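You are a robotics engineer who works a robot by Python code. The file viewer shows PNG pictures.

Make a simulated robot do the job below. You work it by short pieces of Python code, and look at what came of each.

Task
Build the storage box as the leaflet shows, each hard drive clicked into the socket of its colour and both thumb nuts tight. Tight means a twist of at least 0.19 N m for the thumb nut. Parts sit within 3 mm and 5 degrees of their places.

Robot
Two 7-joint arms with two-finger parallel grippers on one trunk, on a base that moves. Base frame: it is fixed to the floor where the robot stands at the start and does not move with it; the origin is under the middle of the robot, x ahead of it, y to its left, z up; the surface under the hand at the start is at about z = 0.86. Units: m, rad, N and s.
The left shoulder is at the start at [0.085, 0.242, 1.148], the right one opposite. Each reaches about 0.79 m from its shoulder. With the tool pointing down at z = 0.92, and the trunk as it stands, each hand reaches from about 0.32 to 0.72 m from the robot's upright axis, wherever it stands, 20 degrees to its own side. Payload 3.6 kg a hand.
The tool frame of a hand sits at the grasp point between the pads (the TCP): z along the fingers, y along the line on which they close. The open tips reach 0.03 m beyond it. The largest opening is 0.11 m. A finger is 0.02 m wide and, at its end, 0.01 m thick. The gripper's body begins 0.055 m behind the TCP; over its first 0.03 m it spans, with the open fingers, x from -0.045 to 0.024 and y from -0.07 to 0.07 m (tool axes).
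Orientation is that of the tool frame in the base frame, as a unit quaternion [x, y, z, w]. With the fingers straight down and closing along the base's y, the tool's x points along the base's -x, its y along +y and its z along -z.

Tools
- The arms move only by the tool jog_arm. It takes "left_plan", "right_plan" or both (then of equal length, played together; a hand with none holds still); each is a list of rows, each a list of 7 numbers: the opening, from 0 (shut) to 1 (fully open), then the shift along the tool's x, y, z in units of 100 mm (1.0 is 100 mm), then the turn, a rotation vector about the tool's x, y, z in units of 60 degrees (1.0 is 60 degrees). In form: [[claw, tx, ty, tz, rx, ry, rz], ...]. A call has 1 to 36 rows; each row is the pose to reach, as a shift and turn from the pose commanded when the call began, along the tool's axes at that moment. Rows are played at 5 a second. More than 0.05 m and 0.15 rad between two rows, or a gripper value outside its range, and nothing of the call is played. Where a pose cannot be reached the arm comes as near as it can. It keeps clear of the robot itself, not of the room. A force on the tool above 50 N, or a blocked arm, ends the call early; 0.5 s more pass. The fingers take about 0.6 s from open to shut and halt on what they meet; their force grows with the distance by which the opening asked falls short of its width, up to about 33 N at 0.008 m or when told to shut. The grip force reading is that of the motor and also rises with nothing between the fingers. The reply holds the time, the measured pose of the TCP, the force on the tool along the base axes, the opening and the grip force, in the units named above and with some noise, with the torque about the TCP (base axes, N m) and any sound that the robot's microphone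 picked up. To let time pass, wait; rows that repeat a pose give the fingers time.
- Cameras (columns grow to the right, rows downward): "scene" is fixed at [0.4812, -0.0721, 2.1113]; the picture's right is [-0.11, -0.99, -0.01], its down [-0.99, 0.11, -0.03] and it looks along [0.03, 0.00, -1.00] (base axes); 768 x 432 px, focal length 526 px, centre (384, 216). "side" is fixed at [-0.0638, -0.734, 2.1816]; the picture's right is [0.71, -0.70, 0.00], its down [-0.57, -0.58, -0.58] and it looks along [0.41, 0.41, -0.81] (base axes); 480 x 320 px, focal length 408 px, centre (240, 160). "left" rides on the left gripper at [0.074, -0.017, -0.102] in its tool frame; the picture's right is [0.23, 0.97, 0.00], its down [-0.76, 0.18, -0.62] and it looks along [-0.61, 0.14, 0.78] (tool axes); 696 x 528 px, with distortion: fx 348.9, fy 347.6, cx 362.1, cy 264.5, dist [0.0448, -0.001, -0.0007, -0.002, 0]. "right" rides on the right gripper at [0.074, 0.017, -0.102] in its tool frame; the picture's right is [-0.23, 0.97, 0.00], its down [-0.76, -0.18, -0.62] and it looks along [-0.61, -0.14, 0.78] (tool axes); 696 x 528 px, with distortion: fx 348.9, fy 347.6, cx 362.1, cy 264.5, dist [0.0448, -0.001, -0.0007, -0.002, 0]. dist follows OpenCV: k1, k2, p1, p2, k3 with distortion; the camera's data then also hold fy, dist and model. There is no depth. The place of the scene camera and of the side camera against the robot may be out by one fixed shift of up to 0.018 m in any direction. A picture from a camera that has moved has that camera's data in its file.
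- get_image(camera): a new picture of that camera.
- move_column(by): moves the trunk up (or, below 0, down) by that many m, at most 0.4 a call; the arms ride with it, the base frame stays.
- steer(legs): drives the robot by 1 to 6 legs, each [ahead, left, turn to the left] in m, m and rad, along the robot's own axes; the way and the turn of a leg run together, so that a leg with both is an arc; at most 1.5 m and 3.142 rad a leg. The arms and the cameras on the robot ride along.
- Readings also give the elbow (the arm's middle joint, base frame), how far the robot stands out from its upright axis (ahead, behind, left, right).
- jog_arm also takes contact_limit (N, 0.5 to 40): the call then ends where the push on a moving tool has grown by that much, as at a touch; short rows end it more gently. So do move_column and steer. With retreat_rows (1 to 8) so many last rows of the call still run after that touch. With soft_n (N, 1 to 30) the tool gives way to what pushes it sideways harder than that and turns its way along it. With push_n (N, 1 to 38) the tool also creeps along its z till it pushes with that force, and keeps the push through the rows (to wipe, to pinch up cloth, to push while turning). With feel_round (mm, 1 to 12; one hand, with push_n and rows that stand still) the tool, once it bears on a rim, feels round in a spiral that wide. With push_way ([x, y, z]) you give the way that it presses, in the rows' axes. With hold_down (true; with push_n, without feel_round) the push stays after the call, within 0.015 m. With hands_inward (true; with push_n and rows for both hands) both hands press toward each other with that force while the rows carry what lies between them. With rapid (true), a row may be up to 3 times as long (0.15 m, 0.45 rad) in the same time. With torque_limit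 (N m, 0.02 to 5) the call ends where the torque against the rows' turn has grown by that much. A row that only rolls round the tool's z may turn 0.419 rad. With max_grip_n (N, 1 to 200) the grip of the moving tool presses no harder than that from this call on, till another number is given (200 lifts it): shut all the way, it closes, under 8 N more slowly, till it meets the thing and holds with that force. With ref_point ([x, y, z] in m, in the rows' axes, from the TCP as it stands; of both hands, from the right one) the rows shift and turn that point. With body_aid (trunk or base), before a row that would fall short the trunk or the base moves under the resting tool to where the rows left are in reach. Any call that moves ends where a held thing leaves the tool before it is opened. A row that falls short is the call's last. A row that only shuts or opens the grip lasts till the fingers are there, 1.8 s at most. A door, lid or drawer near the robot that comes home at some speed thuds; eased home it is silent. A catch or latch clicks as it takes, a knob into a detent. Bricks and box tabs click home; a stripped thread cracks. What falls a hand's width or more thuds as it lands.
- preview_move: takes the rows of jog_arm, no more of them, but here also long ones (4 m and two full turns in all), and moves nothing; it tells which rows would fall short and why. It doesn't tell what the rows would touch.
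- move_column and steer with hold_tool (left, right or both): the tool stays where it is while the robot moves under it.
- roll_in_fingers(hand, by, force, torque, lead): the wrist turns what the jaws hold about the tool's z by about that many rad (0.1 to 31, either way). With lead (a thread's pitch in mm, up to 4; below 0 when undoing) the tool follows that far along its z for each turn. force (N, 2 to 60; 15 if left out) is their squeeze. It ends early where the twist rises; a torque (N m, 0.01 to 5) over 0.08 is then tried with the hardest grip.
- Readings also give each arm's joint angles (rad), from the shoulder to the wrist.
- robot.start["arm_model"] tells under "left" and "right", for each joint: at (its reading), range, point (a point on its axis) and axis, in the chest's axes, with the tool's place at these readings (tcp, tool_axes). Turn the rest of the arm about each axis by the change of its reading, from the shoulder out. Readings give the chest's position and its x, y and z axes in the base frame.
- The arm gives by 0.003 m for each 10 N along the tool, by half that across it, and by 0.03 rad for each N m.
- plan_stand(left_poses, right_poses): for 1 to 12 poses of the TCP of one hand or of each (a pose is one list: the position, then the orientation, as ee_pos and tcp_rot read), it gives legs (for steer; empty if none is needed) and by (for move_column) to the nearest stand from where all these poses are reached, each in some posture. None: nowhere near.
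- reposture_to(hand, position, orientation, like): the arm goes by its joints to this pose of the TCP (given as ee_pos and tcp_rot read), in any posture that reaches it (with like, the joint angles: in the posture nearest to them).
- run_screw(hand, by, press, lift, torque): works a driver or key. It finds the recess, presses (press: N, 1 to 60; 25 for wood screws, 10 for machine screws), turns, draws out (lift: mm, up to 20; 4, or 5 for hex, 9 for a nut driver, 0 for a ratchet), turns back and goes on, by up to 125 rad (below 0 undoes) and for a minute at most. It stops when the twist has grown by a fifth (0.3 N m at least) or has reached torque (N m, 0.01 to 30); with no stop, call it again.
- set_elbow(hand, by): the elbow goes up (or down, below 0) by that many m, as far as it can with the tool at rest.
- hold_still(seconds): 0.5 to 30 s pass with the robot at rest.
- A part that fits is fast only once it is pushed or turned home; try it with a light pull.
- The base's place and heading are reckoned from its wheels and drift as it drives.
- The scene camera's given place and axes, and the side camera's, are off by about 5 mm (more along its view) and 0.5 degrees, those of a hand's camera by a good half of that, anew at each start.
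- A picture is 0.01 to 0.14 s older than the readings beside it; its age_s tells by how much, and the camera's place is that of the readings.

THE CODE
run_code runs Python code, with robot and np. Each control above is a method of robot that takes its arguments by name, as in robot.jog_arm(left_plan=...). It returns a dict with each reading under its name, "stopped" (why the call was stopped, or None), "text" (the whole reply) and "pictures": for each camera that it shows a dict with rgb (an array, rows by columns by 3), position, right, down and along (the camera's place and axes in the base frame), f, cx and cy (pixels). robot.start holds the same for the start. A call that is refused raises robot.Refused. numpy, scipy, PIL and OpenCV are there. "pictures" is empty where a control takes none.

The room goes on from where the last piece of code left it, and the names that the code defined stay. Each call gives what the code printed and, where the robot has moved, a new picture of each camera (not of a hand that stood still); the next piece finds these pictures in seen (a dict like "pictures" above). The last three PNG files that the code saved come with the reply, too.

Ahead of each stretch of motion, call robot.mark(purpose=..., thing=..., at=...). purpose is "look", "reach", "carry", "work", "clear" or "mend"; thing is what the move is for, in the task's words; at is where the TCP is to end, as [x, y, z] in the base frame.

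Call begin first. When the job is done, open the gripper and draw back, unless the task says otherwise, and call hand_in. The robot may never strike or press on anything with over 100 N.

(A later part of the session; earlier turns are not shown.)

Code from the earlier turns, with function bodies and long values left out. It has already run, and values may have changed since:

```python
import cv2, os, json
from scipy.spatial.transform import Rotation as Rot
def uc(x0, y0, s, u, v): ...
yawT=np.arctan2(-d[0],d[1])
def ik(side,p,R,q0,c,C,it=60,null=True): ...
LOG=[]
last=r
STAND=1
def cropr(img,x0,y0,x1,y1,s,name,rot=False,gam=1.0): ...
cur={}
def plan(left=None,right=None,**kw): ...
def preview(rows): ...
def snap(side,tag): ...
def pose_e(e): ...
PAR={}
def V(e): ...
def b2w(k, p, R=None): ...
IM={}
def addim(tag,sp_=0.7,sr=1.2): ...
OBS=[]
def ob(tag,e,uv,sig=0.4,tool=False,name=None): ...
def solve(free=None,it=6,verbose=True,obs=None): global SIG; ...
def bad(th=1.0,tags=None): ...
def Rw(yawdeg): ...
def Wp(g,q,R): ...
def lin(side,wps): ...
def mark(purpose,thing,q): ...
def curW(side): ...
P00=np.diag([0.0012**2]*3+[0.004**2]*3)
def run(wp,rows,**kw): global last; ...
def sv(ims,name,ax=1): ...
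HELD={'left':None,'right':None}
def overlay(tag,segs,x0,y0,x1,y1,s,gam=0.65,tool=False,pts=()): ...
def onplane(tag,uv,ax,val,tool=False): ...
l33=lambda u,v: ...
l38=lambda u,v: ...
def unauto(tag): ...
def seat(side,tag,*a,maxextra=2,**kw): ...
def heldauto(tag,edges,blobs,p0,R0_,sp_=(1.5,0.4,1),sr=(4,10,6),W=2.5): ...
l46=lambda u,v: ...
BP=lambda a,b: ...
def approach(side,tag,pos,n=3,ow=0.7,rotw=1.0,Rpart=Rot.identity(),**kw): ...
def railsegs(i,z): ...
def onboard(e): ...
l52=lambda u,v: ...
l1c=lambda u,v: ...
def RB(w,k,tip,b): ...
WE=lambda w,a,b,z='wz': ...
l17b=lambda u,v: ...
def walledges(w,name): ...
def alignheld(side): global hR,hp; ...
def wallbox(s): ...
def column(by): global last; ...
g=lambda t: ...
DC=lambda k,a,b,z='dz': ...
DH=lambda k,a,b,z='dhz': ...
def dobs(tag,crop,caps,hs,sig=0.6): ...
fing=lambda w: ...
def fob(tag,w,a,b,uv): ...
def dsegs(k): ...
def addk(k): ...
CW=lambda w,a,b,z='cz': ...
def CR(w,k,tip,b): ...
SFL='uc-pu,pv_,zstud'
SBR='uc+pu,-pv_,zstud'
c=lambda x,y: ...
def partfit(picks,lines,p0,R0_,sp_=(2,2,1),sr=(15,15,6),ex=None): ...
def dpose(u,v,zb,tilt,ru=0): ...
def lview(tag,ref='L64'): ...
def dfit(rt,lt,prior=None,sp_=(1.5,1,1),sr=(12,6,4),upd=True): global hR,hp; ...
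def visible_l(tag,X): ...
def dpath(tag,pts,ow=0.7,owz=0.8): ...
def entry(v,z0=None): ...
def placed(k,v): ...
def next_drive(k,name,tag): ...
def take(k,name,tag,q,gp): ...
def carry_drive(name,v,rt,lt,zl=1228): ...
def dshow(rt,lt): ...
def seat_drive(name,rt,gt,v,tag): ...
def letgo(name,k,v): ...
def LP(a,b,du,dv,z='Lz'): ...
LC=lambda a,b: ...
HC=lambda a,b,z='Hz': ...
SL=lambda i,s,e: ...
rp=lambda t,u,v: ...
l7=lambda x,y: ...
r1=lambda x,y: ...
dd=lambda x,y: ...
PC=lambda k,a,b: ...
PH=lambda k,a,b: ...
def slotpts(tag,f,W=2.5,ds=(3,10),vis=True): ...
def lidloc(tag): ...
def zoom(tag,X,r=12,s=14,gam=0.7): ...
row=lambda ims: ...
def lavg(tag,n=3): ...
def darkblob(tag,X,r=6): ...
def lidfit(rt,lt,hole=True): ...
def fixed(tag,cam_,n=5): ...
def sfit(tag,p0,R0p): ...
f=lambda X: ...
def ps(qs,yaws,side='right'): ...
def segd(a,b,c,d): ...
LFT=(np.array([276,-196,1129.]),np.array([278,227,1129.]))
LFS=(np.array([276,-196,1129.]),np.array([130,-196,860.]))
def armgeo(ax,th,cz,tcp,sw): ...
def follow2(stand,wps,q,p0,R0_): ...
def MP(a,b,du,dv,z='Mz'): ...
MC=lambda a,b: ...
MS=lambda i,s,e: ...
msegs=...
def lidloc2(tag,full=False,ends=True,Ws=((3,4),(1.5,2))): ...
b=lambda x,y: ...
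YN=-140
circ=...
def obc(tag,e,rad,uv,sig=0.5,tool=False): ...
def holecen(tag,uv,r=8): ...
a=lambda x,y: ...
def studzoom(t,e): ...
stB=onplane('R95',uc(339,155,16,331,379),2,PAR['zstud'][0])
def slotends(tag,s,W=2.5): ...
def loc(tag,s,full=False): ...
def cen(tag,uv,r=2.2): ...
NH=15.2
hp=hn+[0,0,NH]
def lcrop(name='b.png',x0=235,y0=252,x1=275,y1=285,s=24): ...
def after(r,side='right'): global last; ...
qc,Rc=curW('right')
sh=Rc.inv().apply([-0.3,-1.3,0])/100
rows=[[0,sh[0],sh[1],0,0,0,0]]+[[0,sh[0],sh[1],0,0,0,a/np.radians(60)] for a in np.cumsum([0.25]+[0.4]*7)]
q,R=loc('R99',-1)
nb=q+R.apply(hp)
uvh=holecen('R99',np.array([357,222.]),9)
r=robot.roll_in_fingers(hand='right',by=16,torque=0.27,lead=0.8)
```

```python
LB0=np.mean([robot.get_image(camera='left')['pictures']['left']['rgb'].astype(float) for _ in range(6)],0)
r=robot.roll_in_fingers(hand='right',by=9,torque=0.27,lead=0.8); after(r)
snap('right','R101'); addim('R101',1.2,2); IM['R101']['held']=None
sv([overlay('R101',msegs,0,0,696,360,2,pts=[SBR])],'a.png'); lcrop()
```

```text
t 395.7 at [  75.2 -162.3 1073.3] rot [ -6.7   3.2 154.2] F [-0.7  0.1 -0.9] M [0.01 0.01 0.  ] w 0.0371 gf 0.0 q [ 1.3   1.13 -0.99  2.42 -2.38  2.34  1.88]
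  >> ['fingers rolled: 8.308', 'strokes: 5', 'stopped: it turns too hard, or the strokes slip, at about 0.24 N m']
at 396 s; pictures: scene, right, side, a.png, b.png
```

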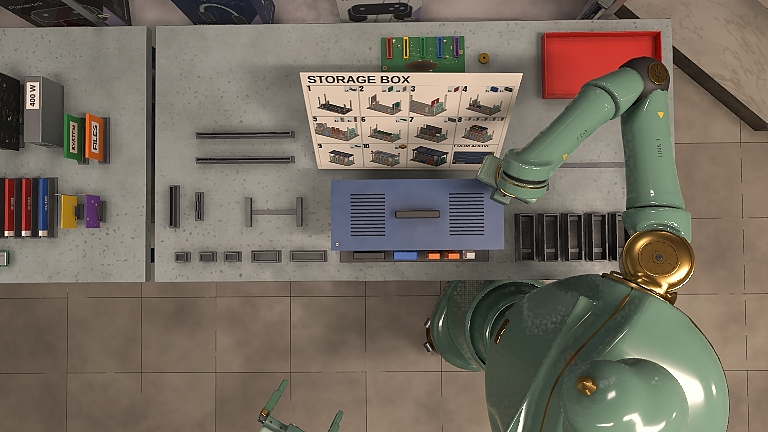

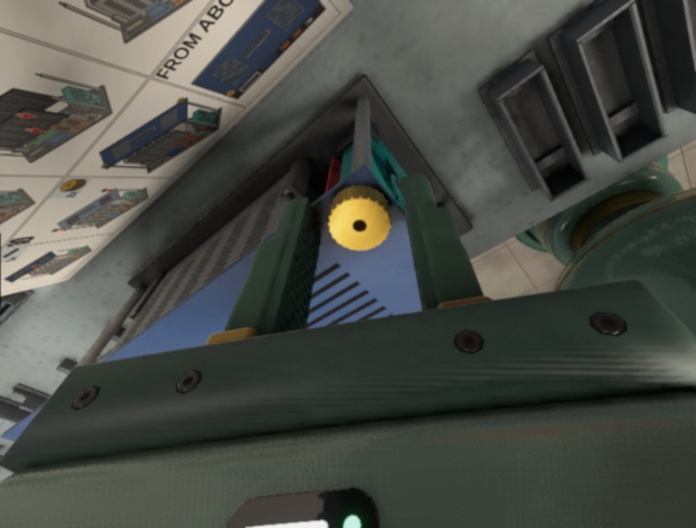

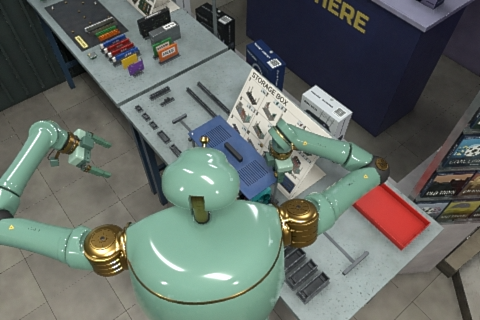

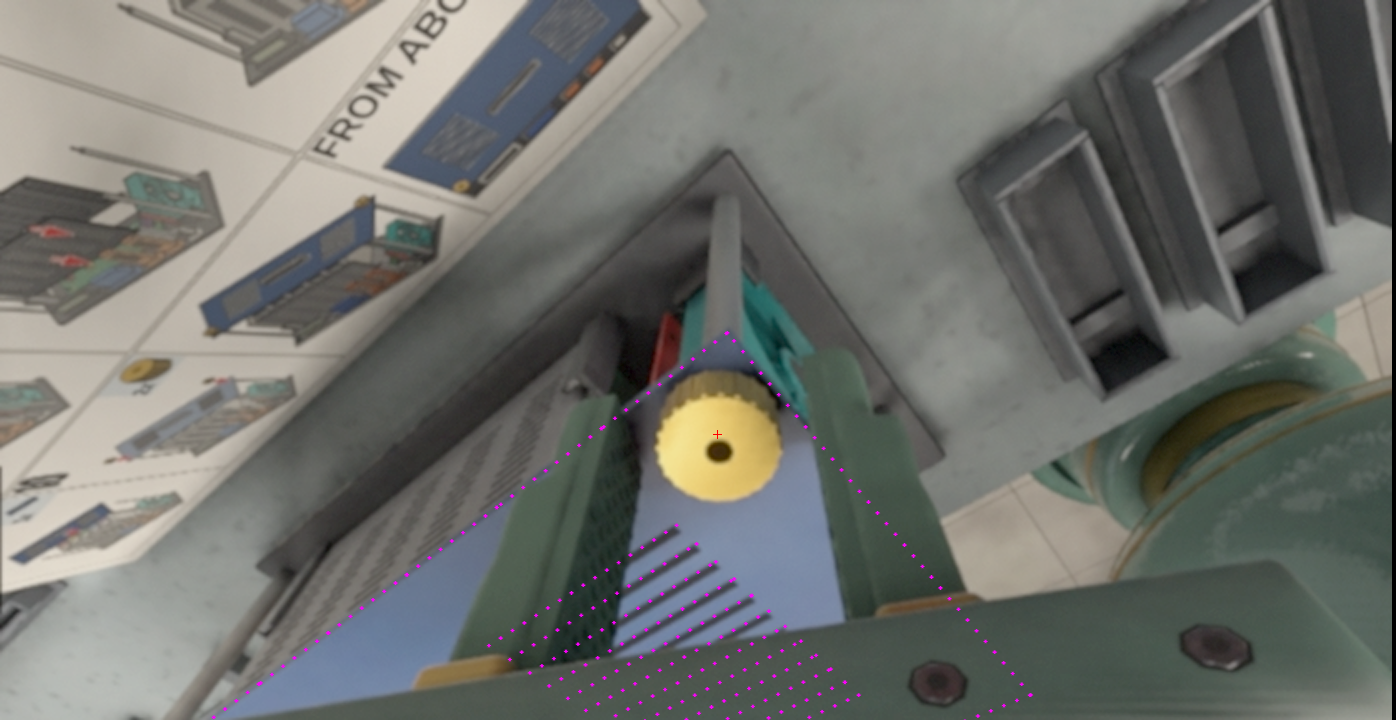

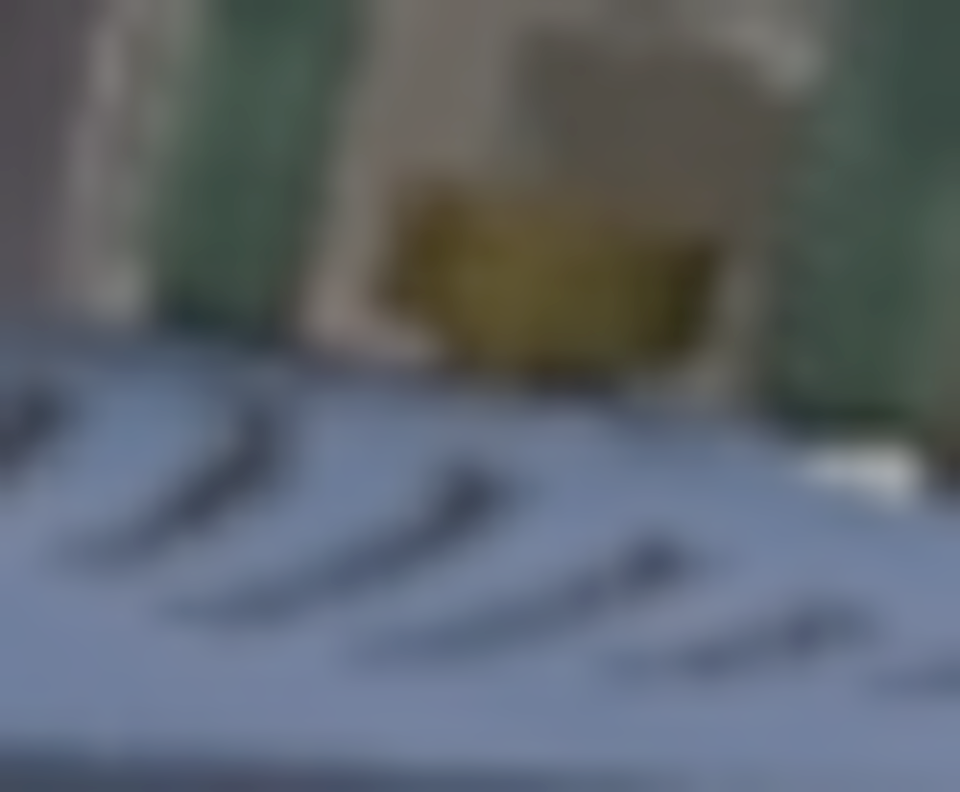

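```python
uvh=holecen('R101',np.array([359,225.5]),9); hc=onplane('R101',uvh,2,15.8,tool=True); print(hc)
sx,sy=0.0,float(hc[1])*0.7/100
rows=[[0.3,sx,sy,0,0,0,0],[0,sx,sy,0,0,0,0]]+[[0,sx,sy,0,0,0,a/np.radians(60)] for a in np.arange(1,11)*0.05]
r=robot.jog_arm(right_plan=rows,torque_limit=0.27,max_grip_n=200); after(r); cur['right']['g']=0.0
snap('right','R102'); addim('R102',1.2,2); IM['R102']['held']=None
sv([overlay(t,[],300,170,420,270,5.5,gam=0.8) for t in('R101','R102')],'a.png')
```

```text
[-0.3758  0.4058 15.8   ]
t 399.3 at [  74.3 -161.5 1074.4] rot [ -5.9   4.6 137.5] F [0.7 2.6 1. ] M [-0.01 -0.   -0.1 ] w 0.0234 gf 33.1 q [ 1.26  1.11 -0.94  2.42 -2.42  2.39  2.15]
  >> ["right joints allow a turn about the tool's z of: [1.222, -5.411]", 'stopped in row 10 (right hand): the torque grew by the amount asked; the commanded pose is now the measured one']
at 399 s; pictures: scene, right, side, a.png
```

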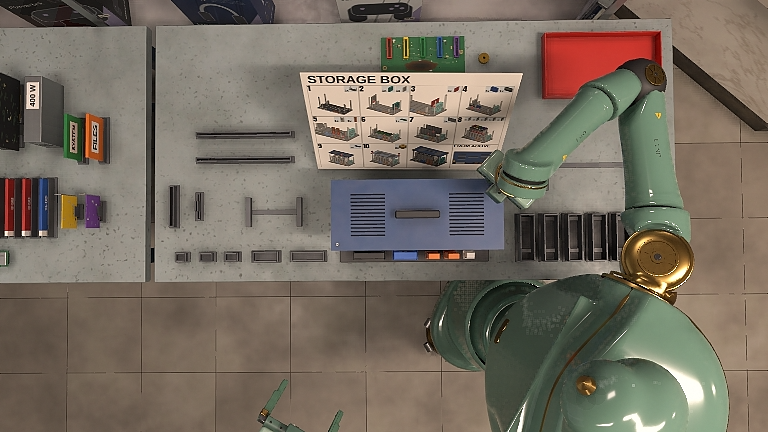

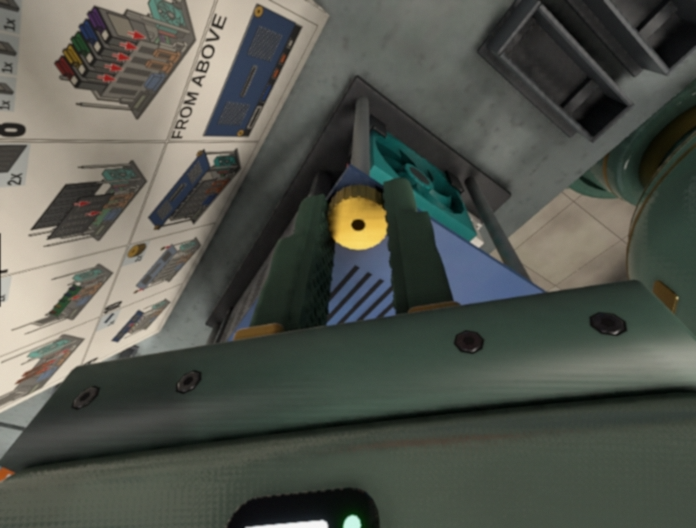

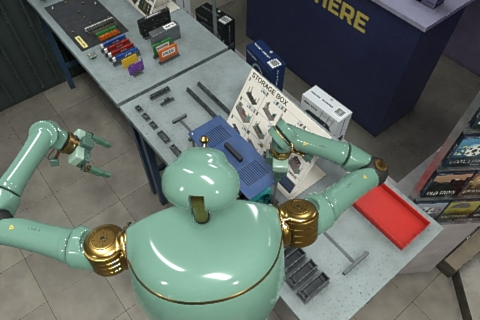

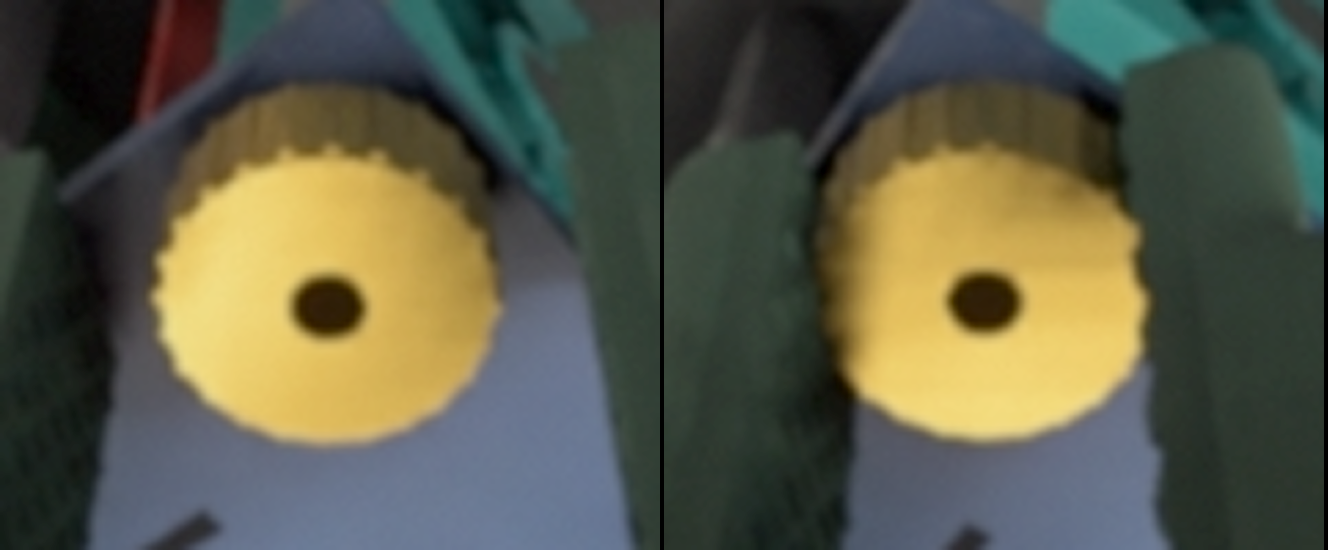

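```python
qc,Rc=curW('right'); print('elbow',b2w(STAND,np.array(last['right_elbow']))); q2=qc+[0,0,30]; mark('clear','thumb nut',q2)
r=run(*lin('right',[Wp(0.34,qc,Rc),Wp(0.36,qc+[0,0,10],Rc),Wp(0.38,q2,Rw(137.5))]))
snap('right','R103'); addim('R103',1.2,2); IM['R103']['held']=None
gp=np.array([391.1,-169.3,899.])
wps=[(0.4,[105,-200,1110],-205),(0.4,[205,-312,1092],-160),(0.4,[335,-345,1015],YN),(0.4,[388,-245,965],YN),(0.4,gp+[0,-5,42],YN),(0.4,gp,YN)]
wp,rows=plan(right=[Wp(*w) for w in wps],blend=[0.03,0.05,0.05,0.04,0.022],vmax=0.045,wmax=0.14)
t=preview(rows); print(t)
q=np.array(last['right_joint angles']); ch=np.array(last['chest position']); CA=np.array(last['chest axes']).T
for g_,p,R in wp['right']:
    q,e,el=ik('right',p,R,q,ch,CA,it=20); E=b2w(STAND,el); X=b2w(STAND,p); Wr=X+[0,0,190]
    print(X.round(0),np.round(q,2),E.round(0),round(min(segd(E,Wr,*LFT),segd(E,Wr,*LFS))),round(min(segd(X,Wr,*LFT),segd(X,Wr,*LFS))))
lcrop()
```

```text
elbow [ 235.6542 -384.1509 1177.4   ]
right t=400.6 stop=None at [  74.5 -163.9 1103.6] err [ 0.1 -2.4 -0.8] rot [0.4 2.3 2.9] F [ 0.3 -0.1  0.3] M [0.01 0.   0.01] w 42.3 gf 0.0
   q [ 1.36  1.1  -0.92  2.4  -2.37  2.47  2.11]
every row is in reach
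[  81. -171. 1105.] [ 1.52  1.18 -1.1   2.4  -2.22  2.31  2.12] [ 241. -398. 1216.] 191 162
[  93. -185. 1107.] [ 1.64  1.28 -1.22  2.42 -2.14  2.23  1.98] [ 238. -426. 1230.] 206 151
[ 108. -203. 1108.] [ 1.71  1.37 -1.3   2.43 -2.11  2.2   1.77] [ 233. -456. 1236.] 215 138
[ 124. -222. 1107.] [ 1.75  1.48 -1.34  2.43 -2.11  2.19  1.54] [ 224. -486. 1236.] 218 125
[ 142. -241. 1103.] [ 1.74  1.58 -1.34  2.43 -2.12  2.19  1.3 ] [ 212. -516. 1234.] 216 115
[ 159. -261. 1100.] [ 1.68  1.67 -1.3   2.41 -2.13  2.18  1.05] [ 198. -542. 1233.] 209 110
[ 177. -281. 1097.] [ 1.59  1.76 -1.24  2.39 -2.12  2.14  0.82] [ 183. -566. 1238.] 205 111
[ 199. -300. 1091.] [ 1.48  1.85 -1.19  2.34 -2.09  2.05  0.6 ] [ 167. -585. 1248.] 199 115
[ 229. -317. 1077.] [ 1.38  1.91 -1.18  2.25 -2.06  1.93  0.39] [ 155. -596. 1260.] 189 122
[ 266. -328. 1056.] [ 1.29  1.92 -1.21  2.13 -2.03  1.8   0.21] [ 156. -594. 1266.] 176 132
[ 304. -336. 1033.] [ 1.21  1.89 -1.23  1.98 -2.    1.69  0.04] [ 164. -586. 1267.] 171 143
[ 339. -327. 1010.] [ 1.14  1.79 -1.22  1.82 -2.    1.64 -0.08] [ 183. -564. 1255.] 161 145
[ 362. -295.  990.] [ 1.11  1.65 -1.18  1.68 -2.05  1.65 -0.11] [ 204. -532. 1233.] 140 131
[ 380. -258.  972.] [ 1.12  1.5  -1.17  1.53 -2.12  1.69 -0.13] [ 220. -495. 1209.] 125 121
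[ 389. -218.  956.] [ 1.18  1.36 -1.21  1.4  -2.18  1.71 -0.13] [ 231. -456. 1190.] 109 115
[ 391. -179.  937.] [ 1.25  1.23 -1.29  1.28 -2.18  1.69 -0.11] [ 236. -418. 1178.] 88 115
[ 391. -171.  910.] [ 1.25  1.18 -1.36  1.22 -2.13  1.59 -0.08] [ 236. -405. 1170.] 82 119
[ 391. -169.  899.] [ 1.26  1.17 -1.41  1.2  -2.1   1.55 -0.07] [ 236. -400. 1168.] 82 122
at 401 s; pictures: scene, right, side, b.png
```

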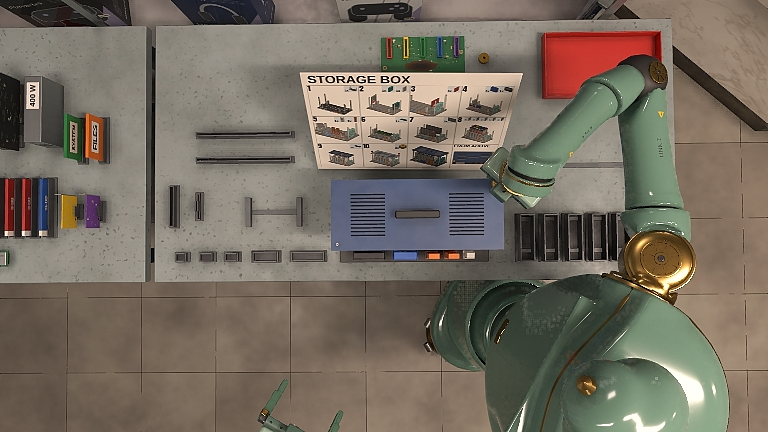

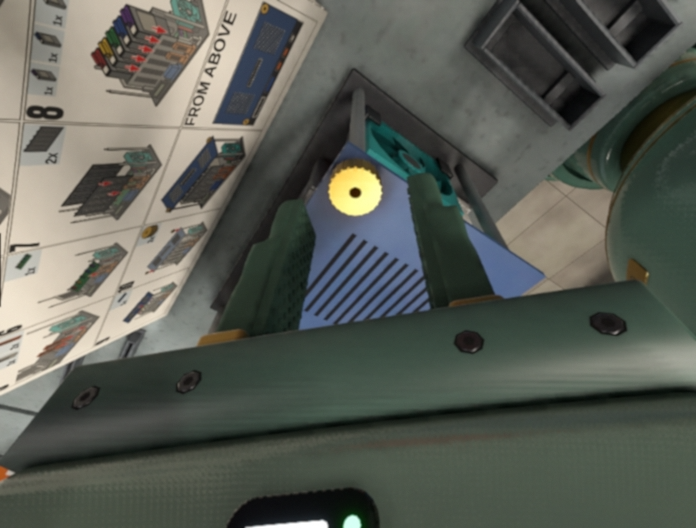

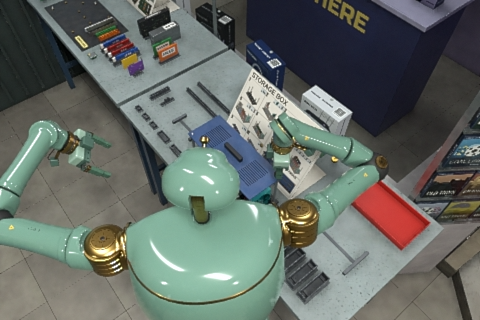

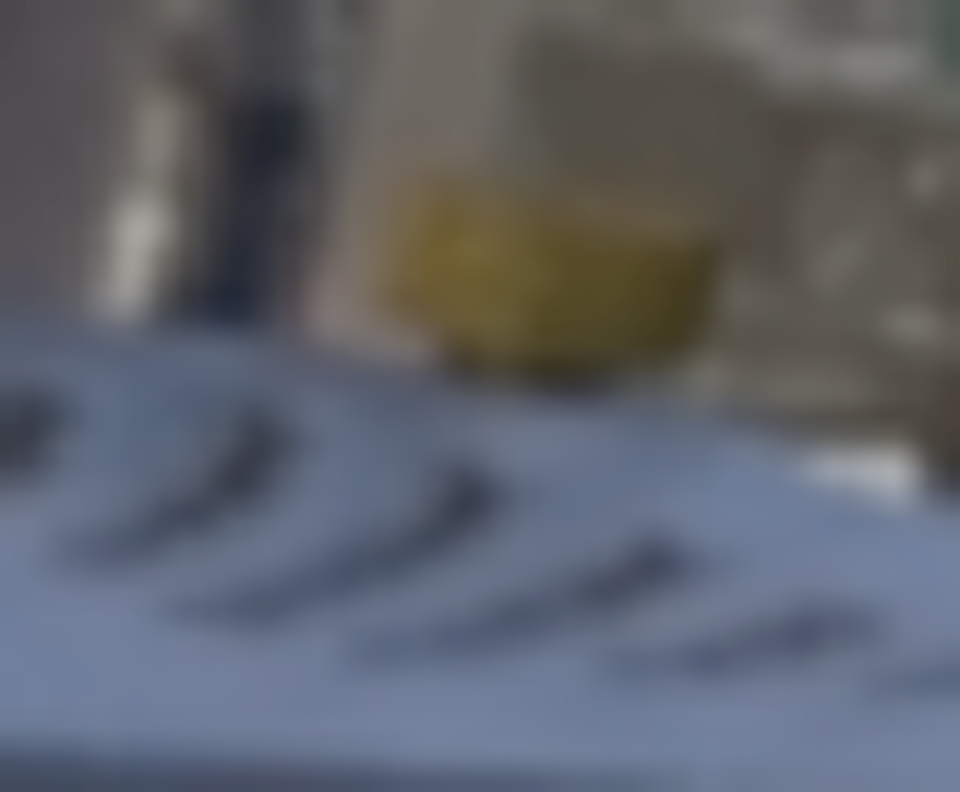

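```python
mark('reach','thumb nut',gp); r=run(wp,rows); snap('right','R104'); addim('R104',1.0,1.2); IM['R104']['held']=None
print('elbow',b2w(STAND,np.array(r['right_elbow'])))
sv([overlay('R104',circ(V('n1u,n1v,nz'),PAR['nr'][0]),290,160,430,270,8,gam=0.6,pts=['n1u,n1v,nz'])],'a.png')
```

```text
right t=404.7 stop=None at [ 388.9 -166.5  899.2] err [-2.2  2.8  0.2] rot [ 0.3 -2.8  3.1] F [-0.6 -0.6 -1.3] M [0.   0.   0.04] w 43.8 gf 0.1
   q [ 1.11  1.14 -1.18  1.2  -2.22  1.62 -0.1 ]
elbow [ 230.9734 -398.72   1154.6   ]
at 405 s; pictures: scene, right, side, a.png
```

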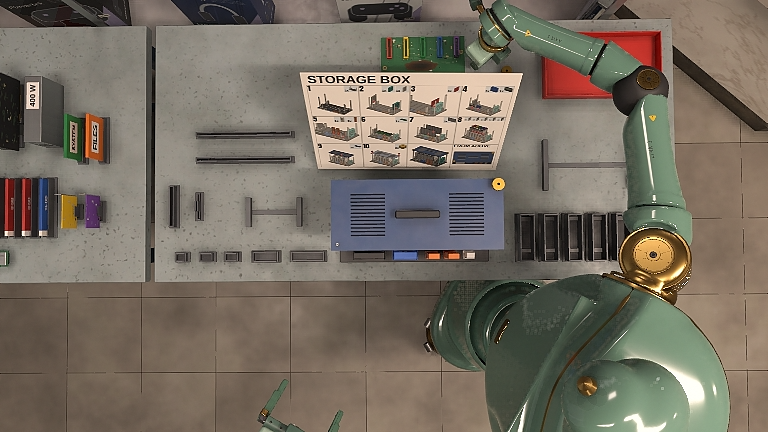

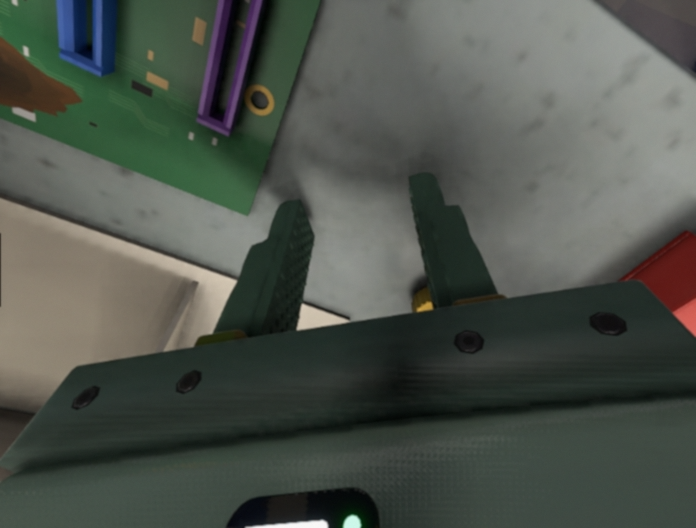

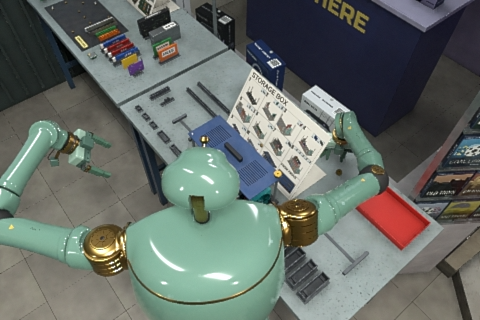

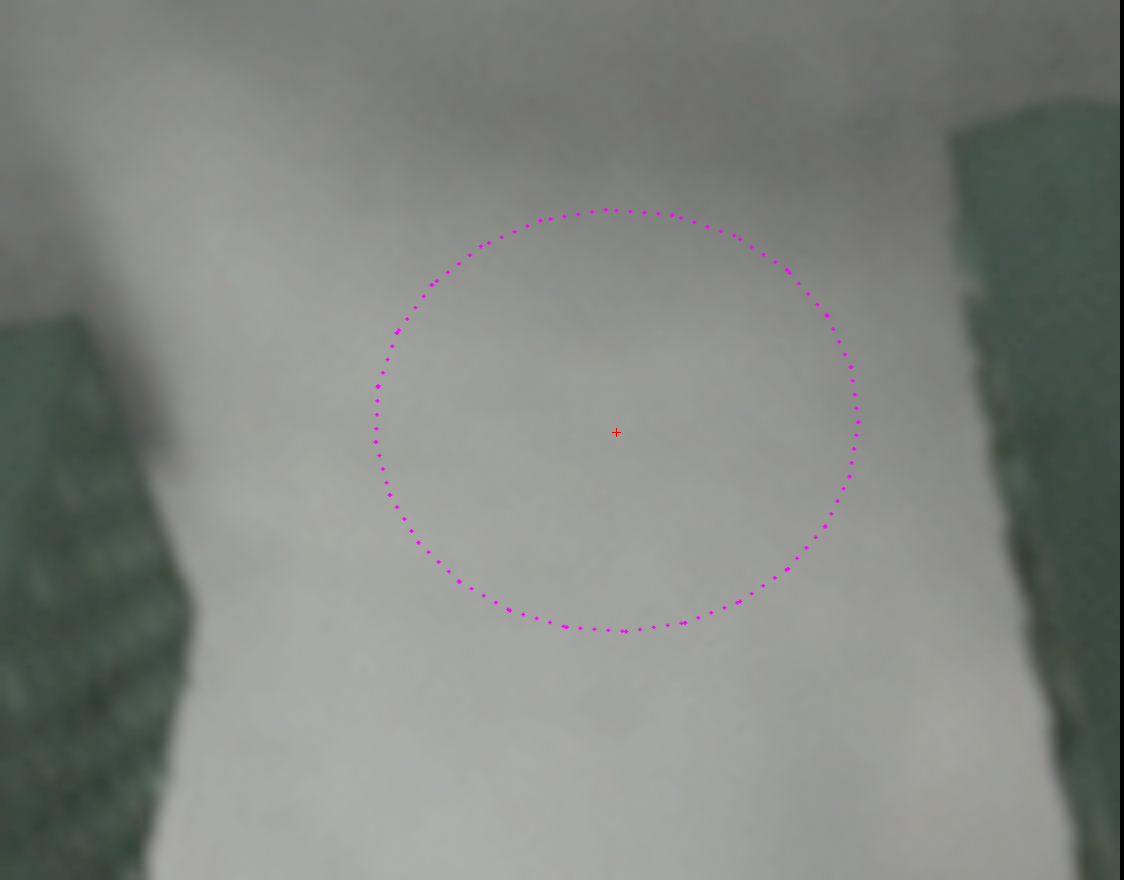

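```python
print(last['text'])
fixed('S104','scene',8); fixed('D104','side',8)
sv([overlay('S104',[],470,35,540,90,10,gam=0.7),overlay('D104',[],315,145,365,195,11,gam=0.7)],'a.png')
ri=np.mean([robot.get_image(camera='right')['pictures']['right']['rgb'].astype(float) for _ in range(4)],0).astype(np.uint8); cropr(ri,385,260,465,330,14,'b.png',gam=0.6)
print(onplane('R104',(425,295),2,868),onplane('D',(338,171),2,868),onplane('S',(508,70),2,868))
```

```text
time_s: 404.7
left_ee_pos: [0.1866, 0.1074, 1.1061]
left_tcp_rot: [0.292, 0.892, -0.106, 0.328]
left_wrist_force: [0.6, 0.6, -0.5]
left_moment: [0.01, 0.01, 0.01]
left_width: 0.1099
left_gripper_force: 0.0
left_joint angles: [1.539, 1.279, -1.319, 1.777, 2.656, -1.618, -0.623]
left_elbow: [-0.1561, 0.0303, 1.2182]
right_ee_pos: [0.8777, -0.3625, 0.8985]
right_tcp_rot: [0.958, 0.286, 0.002, 0.0]
right_wrist_force: [-0.7, -0.5, -1.3]
right_moment: [0.0, 0.0, 0.04]
right_width: 0.0438
right_gripper_force: 0.1
right_joint angles: [1.114, 1.141, -1.183, 1.199, -2.222, 1.625, -0.105]
right_elbow: [0.6929, -0.5748, 1.1546]
right joints allow a turn about the tool's z of: [3.316, -2.967]
trunk travel left (down, up): [-0.341, 0.422]
robot x, y, heading: [0.1623, -0.4305, 0.932]
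stands out: [0.567, 0.319, 0.599, 0.601]
chest position: [0.1885, -0.3955, 1.2304]
chest axes: [[0.592, 0.7981, -0.1122], [-0.8032, 0.5957, -0.0001], [0.0668, 0.0901, 0.9937]]
[ 357.5144 -221.5806  868.    ] [ 361.7931 -217.8776  868.    ] [ 361.9754 -228.1706  868.    ]
at 405 s; pictures: a.png, b.png
```

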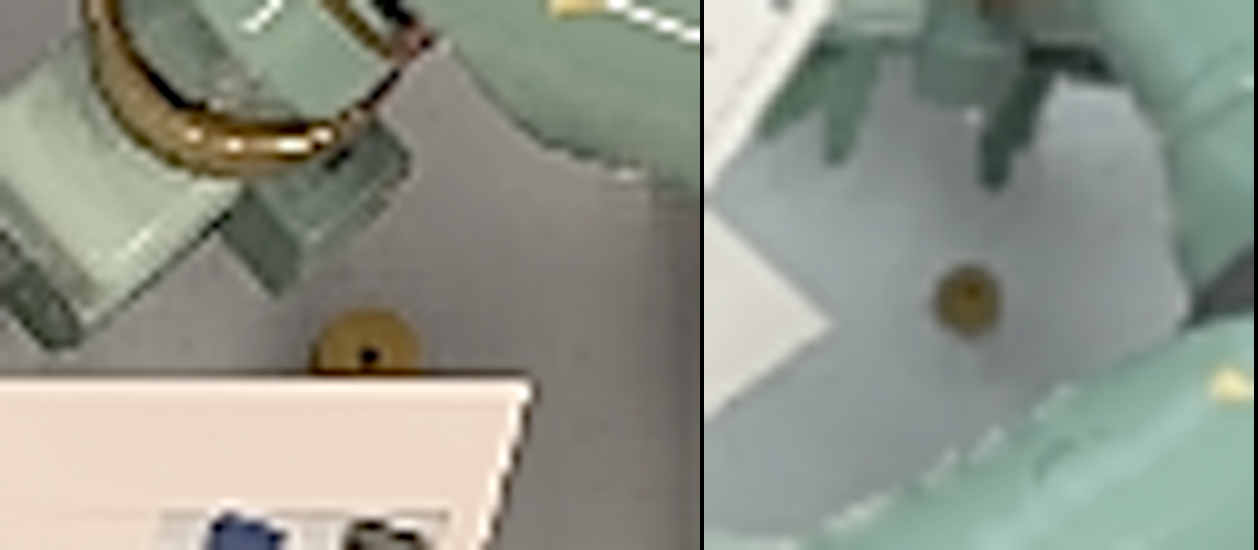

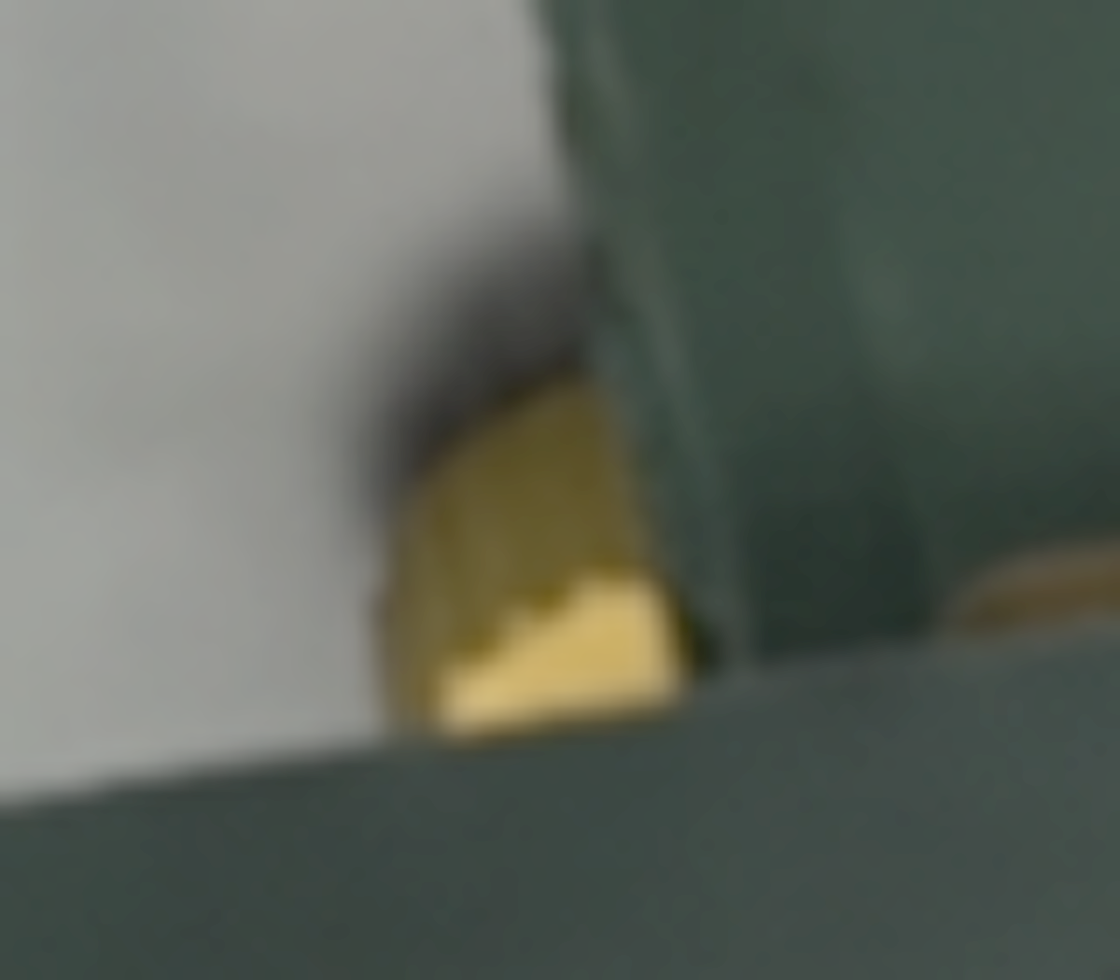

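```python
uv=cen('S104',np.array([506.4,70.1]),1.8); nS=onplane('S',uv,2,875.5); print('scene',uv,nS)
print('foot corner',onplane('R104',(349,319),2,863),'fin base',onplane('R104',(196,283),2,863),onplane('R104',(160,352),2,863),'R92',onplane('R92',(222,290),2,863),onplane('R92',(36,247),2,863))
a0=IM['S90']['rgb'].astype(float); a1=IM['S104']['rgb'].astype(float); a1*=np.median(a0[100:160,160:290],(0,1))/np.median(a1[100:160,160:290],(0,1))
df=np.clip(np.abs(a0-a1).mean(2)*4,0,255).astype(np.uint8); cropr(np.dstack([df]*3),280,10,690,290,3,'a.png')
sv([cv2.resize((255*(IM['R104']['rgb'][180:400,0:370]/255.)**0.7).astype(np.uint8),None,fx=2.2,fy=2.2,interpolation=cv2.INTER_CUBIC),cv2.resize((255*(IM['R92']['rgb'][190:440,0:240]/255.)**0.7).astype(np.uint8),None,fx=2.2,fy=2.2,interpolation=cv2.INTER_CUBIC)],'b.png')
sv([overlay('R104',circ(nS,12.45)+circ(nS-[0,0,9.4],12.45),385,260,465,330,12,gam=0.6)],'c.png')
```

```text
scene [506.4236  70.6278] [ 358.2138 -222.7634  875.5   ]
foot corner [ 317.4622 -196.4006  863.    ] fin base [ 305.9075 -112.8456  863.    ] [ 236.9036 -104.8417  863.    ] R92 [ 318.4415 -196.5283  863.    ] [ 307.1449 -113.0266  863.    ]
at 405 s; pictures: a.png, b.png, c.png
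```

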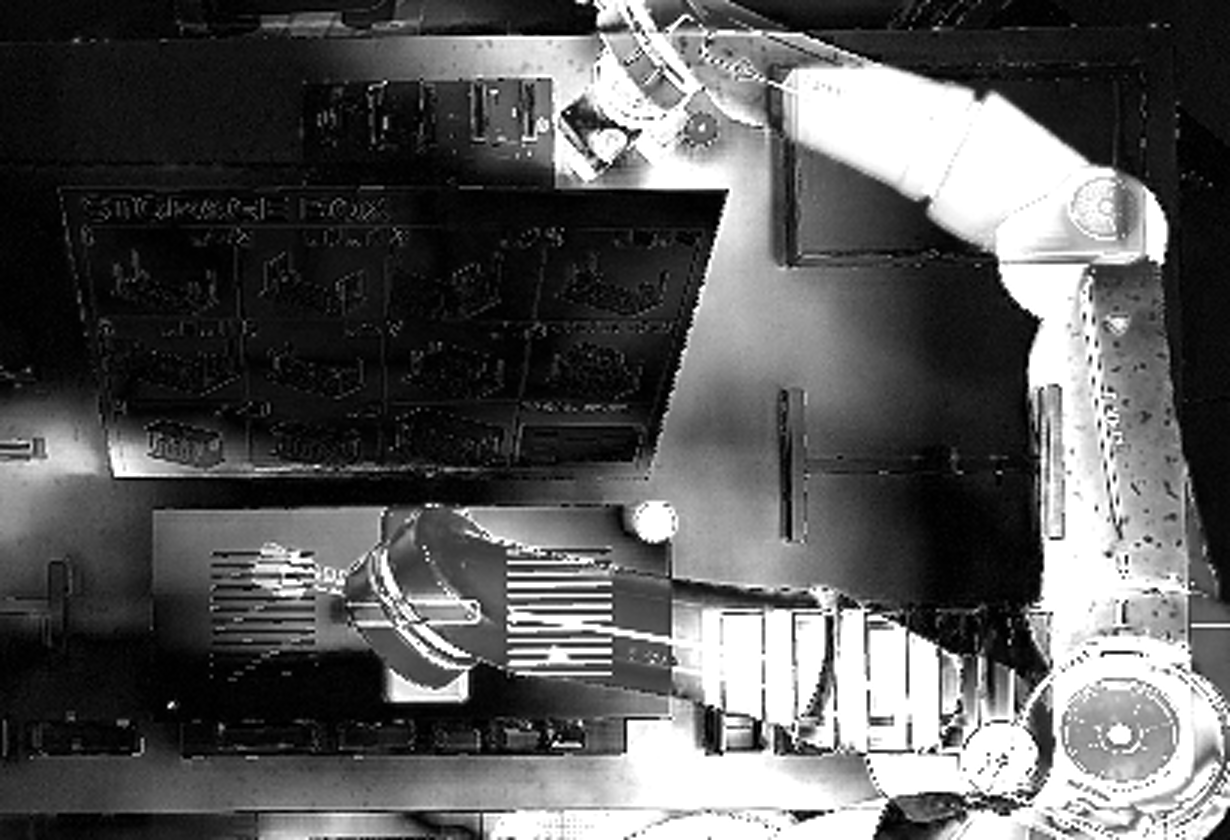

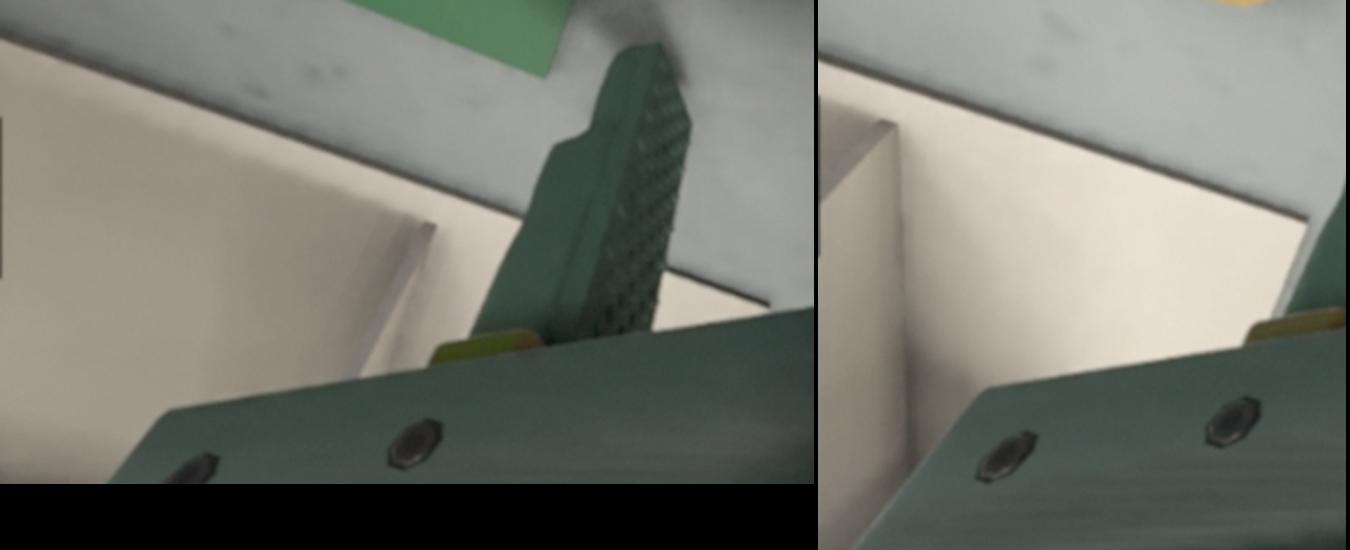

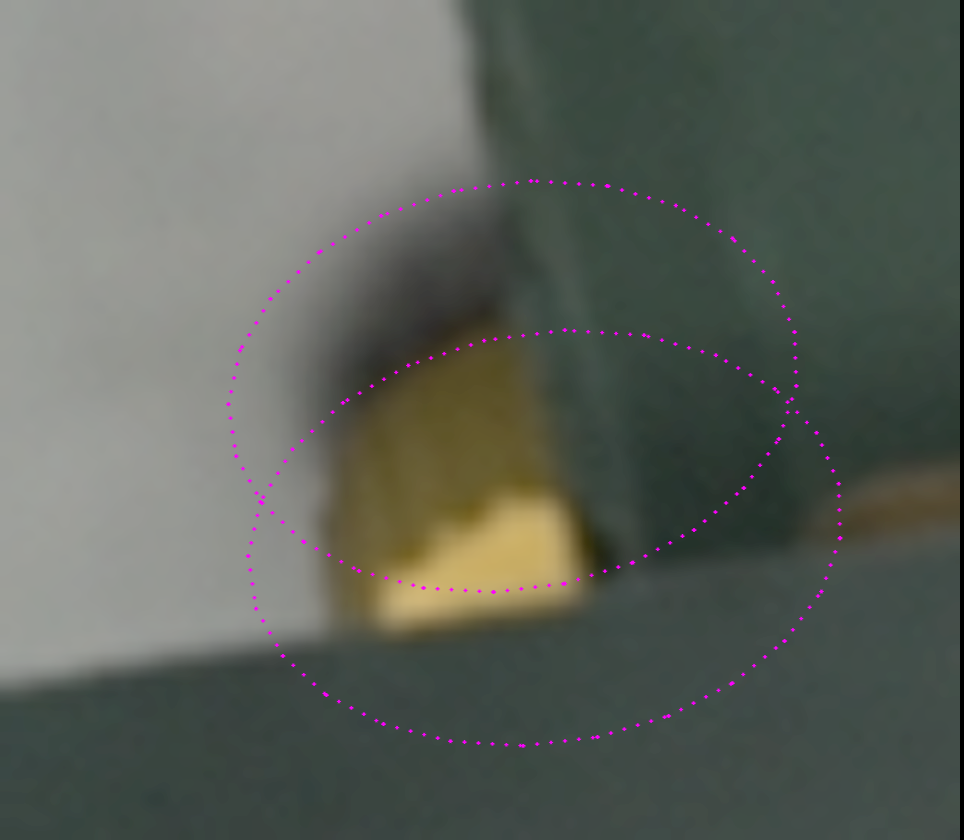

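```python
print(curW('right'), nS, SFL, SBR, NH, hp)
print(cur)
```

```text
(array([ 390.2957, -167.6769,  899.123 ]), Rotation.from_matrix(array([[ 0.7645,  0.6447,  0.0002],
                            [ 0.6447, -0.7645,  0.0009],
                            [ 0.0007, -0.0005, -1.    ]]))) [ 358.2138 -222.7634  875.5   ] uc-pu,pv_,zstud uc+pu,-pv_,zstud 15.2 [ 1.1544 -0.1526 31.4   ]
{'left': {'p': array([0.1851, 0.1082, 1.1068]), 'R': Rotation.from_matrix(array([[-0.6154,  0.5903,  0.5223],
                            [ 0.4501,  0.8072, -0.3819],
                            [-0.6471,  0.    , -0.7624]])), 'g': 1.0, 'P': array([[ 0.,  0., -0., -0., -0., -0.],
       [ 0.,  0.,  0.,  0., -0., -0.],
       [-0.,  0.,  0.,  0.,  0., -0.],
       [-0.,  0.,  0.,  0., -0.,  0.],
       [-0., -0.,  0., -0.,  0., -0.],
       [-0., -0., -0.,  0., -0.,  0.]])}, 'right': {'p': array([ 0.8789, -0.3646,  0.8991]), 'R': Rotation.from_matrix(array([[ 0.8365,  0.548 ,  0.0003],
                            [ 0.548 , -0.8365,  0.0008],
                            [ 0.0007, -0.0005, -1.    ]])), 'g': 0.4, 'P': array([[ 0.,  0.,  0., -0., -0.,  0.],
       [ 0.,  0., -0.,  0.,  0.,  0.],
       [ 0., -0.,  0., -0., -0., -0.],
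       [-0.,  0., -0.,  0., -0., -0.],
       [-0.,  0., -0., -0.,  0.,  0.],
       [ 0.,  0., -0., -0.,  0.,  0.]])}}
at 405 s; pictures: none, as the robot has not moved
```

```python
from PIL import Image
for c in ['right','scene','side']:
    p=robot.get_image(camera=c)['pictures'][c]['rgb']
    im=Image.fromarray(p)
    if c!='right': im=im.resize((im.width*2,im.height*2),Image.LANCZOS)
    im.save(f'{c}_now.png')
```

```text
at 405 s; pictures: right_now.png, scene_now.png, side_now.png
```

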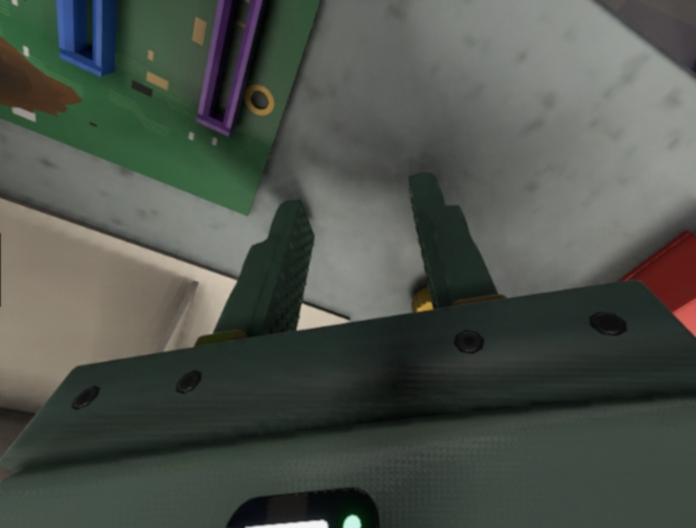

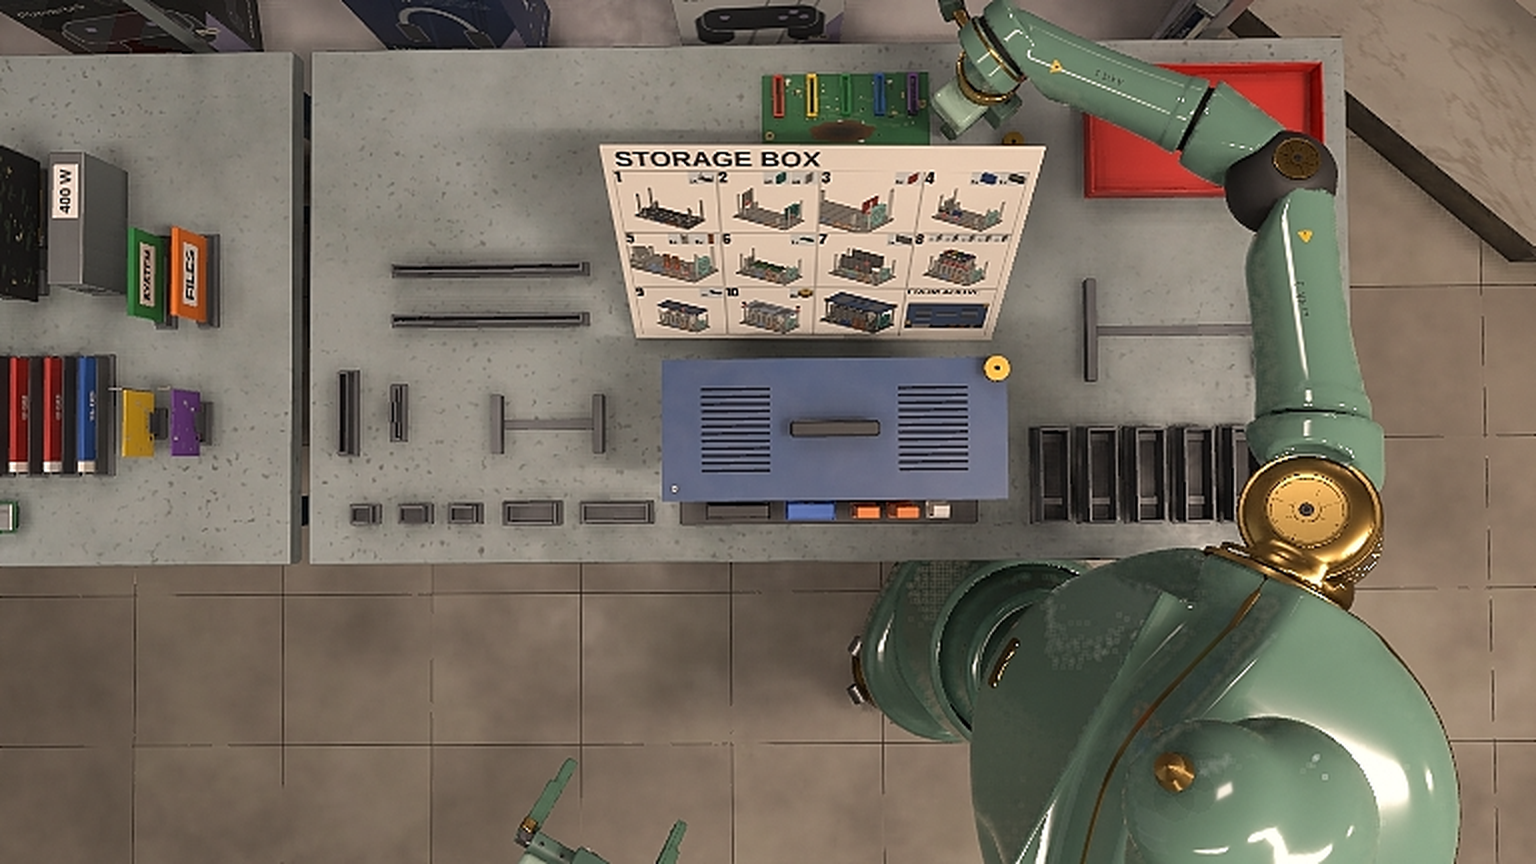

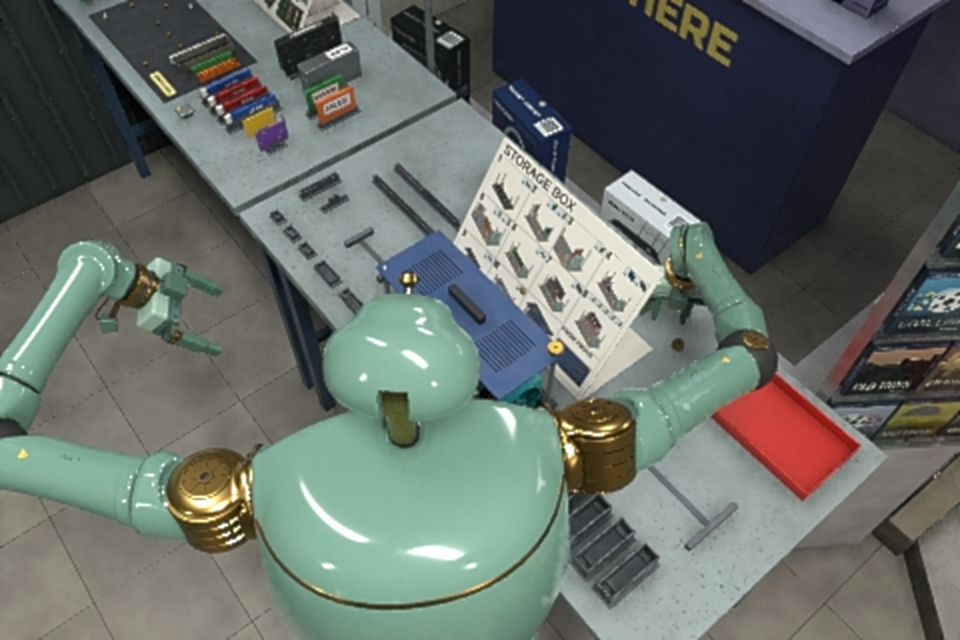

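```python
a=robot.start['pictures']['scene']['rgb']; b=robot.get_image(camera='scene')['pictures']['scene']['rgb']
def cr(im,x0,y0,x1,y1,s): 
    return (255*(cv2.resize(im[y0:y1,x0:x1],None,fx=s,fy=s,interpolation=cv2.INTER_CUBIC)/255.)**0.6).astype(np.uint8)
Image.fromarray(np.vstack([cr(a,440,15,560,90,8),cr(b,440,15,560,90,8)])).save('a.png')
print({k:PAR[k][0] for k in PAR if k.startswith('n') and len(k)<4})
print(Rw(-140).as_matrix().round(2))
print([k for k in IM if k[0]=='R'][-14:])
```

```text
{'n1u': np.float64(391.06460363092594), 'n1v': np.float64(-169.28619083504228), 'n2u': np.float64(402.01029016259633), 'n2v': np.float64(-240.18032539804125), 'nz': np.float64(875.7845274761122), 'nr': np.float64(12.447956647446343), 'nzb': np.float64(866.3985453397165)}
[[ 0.77  0.64  0.  ]
 [ 0.64 -0.77  0.  ]
 [ 0.    0.   -1.  ]]
['R91', 'R92', 'R93', 'R94', 'R95', 'R96', 'R97', 'R98', 'R99', 'R100', 'R101', 'R102', 'R103', 'R104']
at 405 s; pictures: a.png
```

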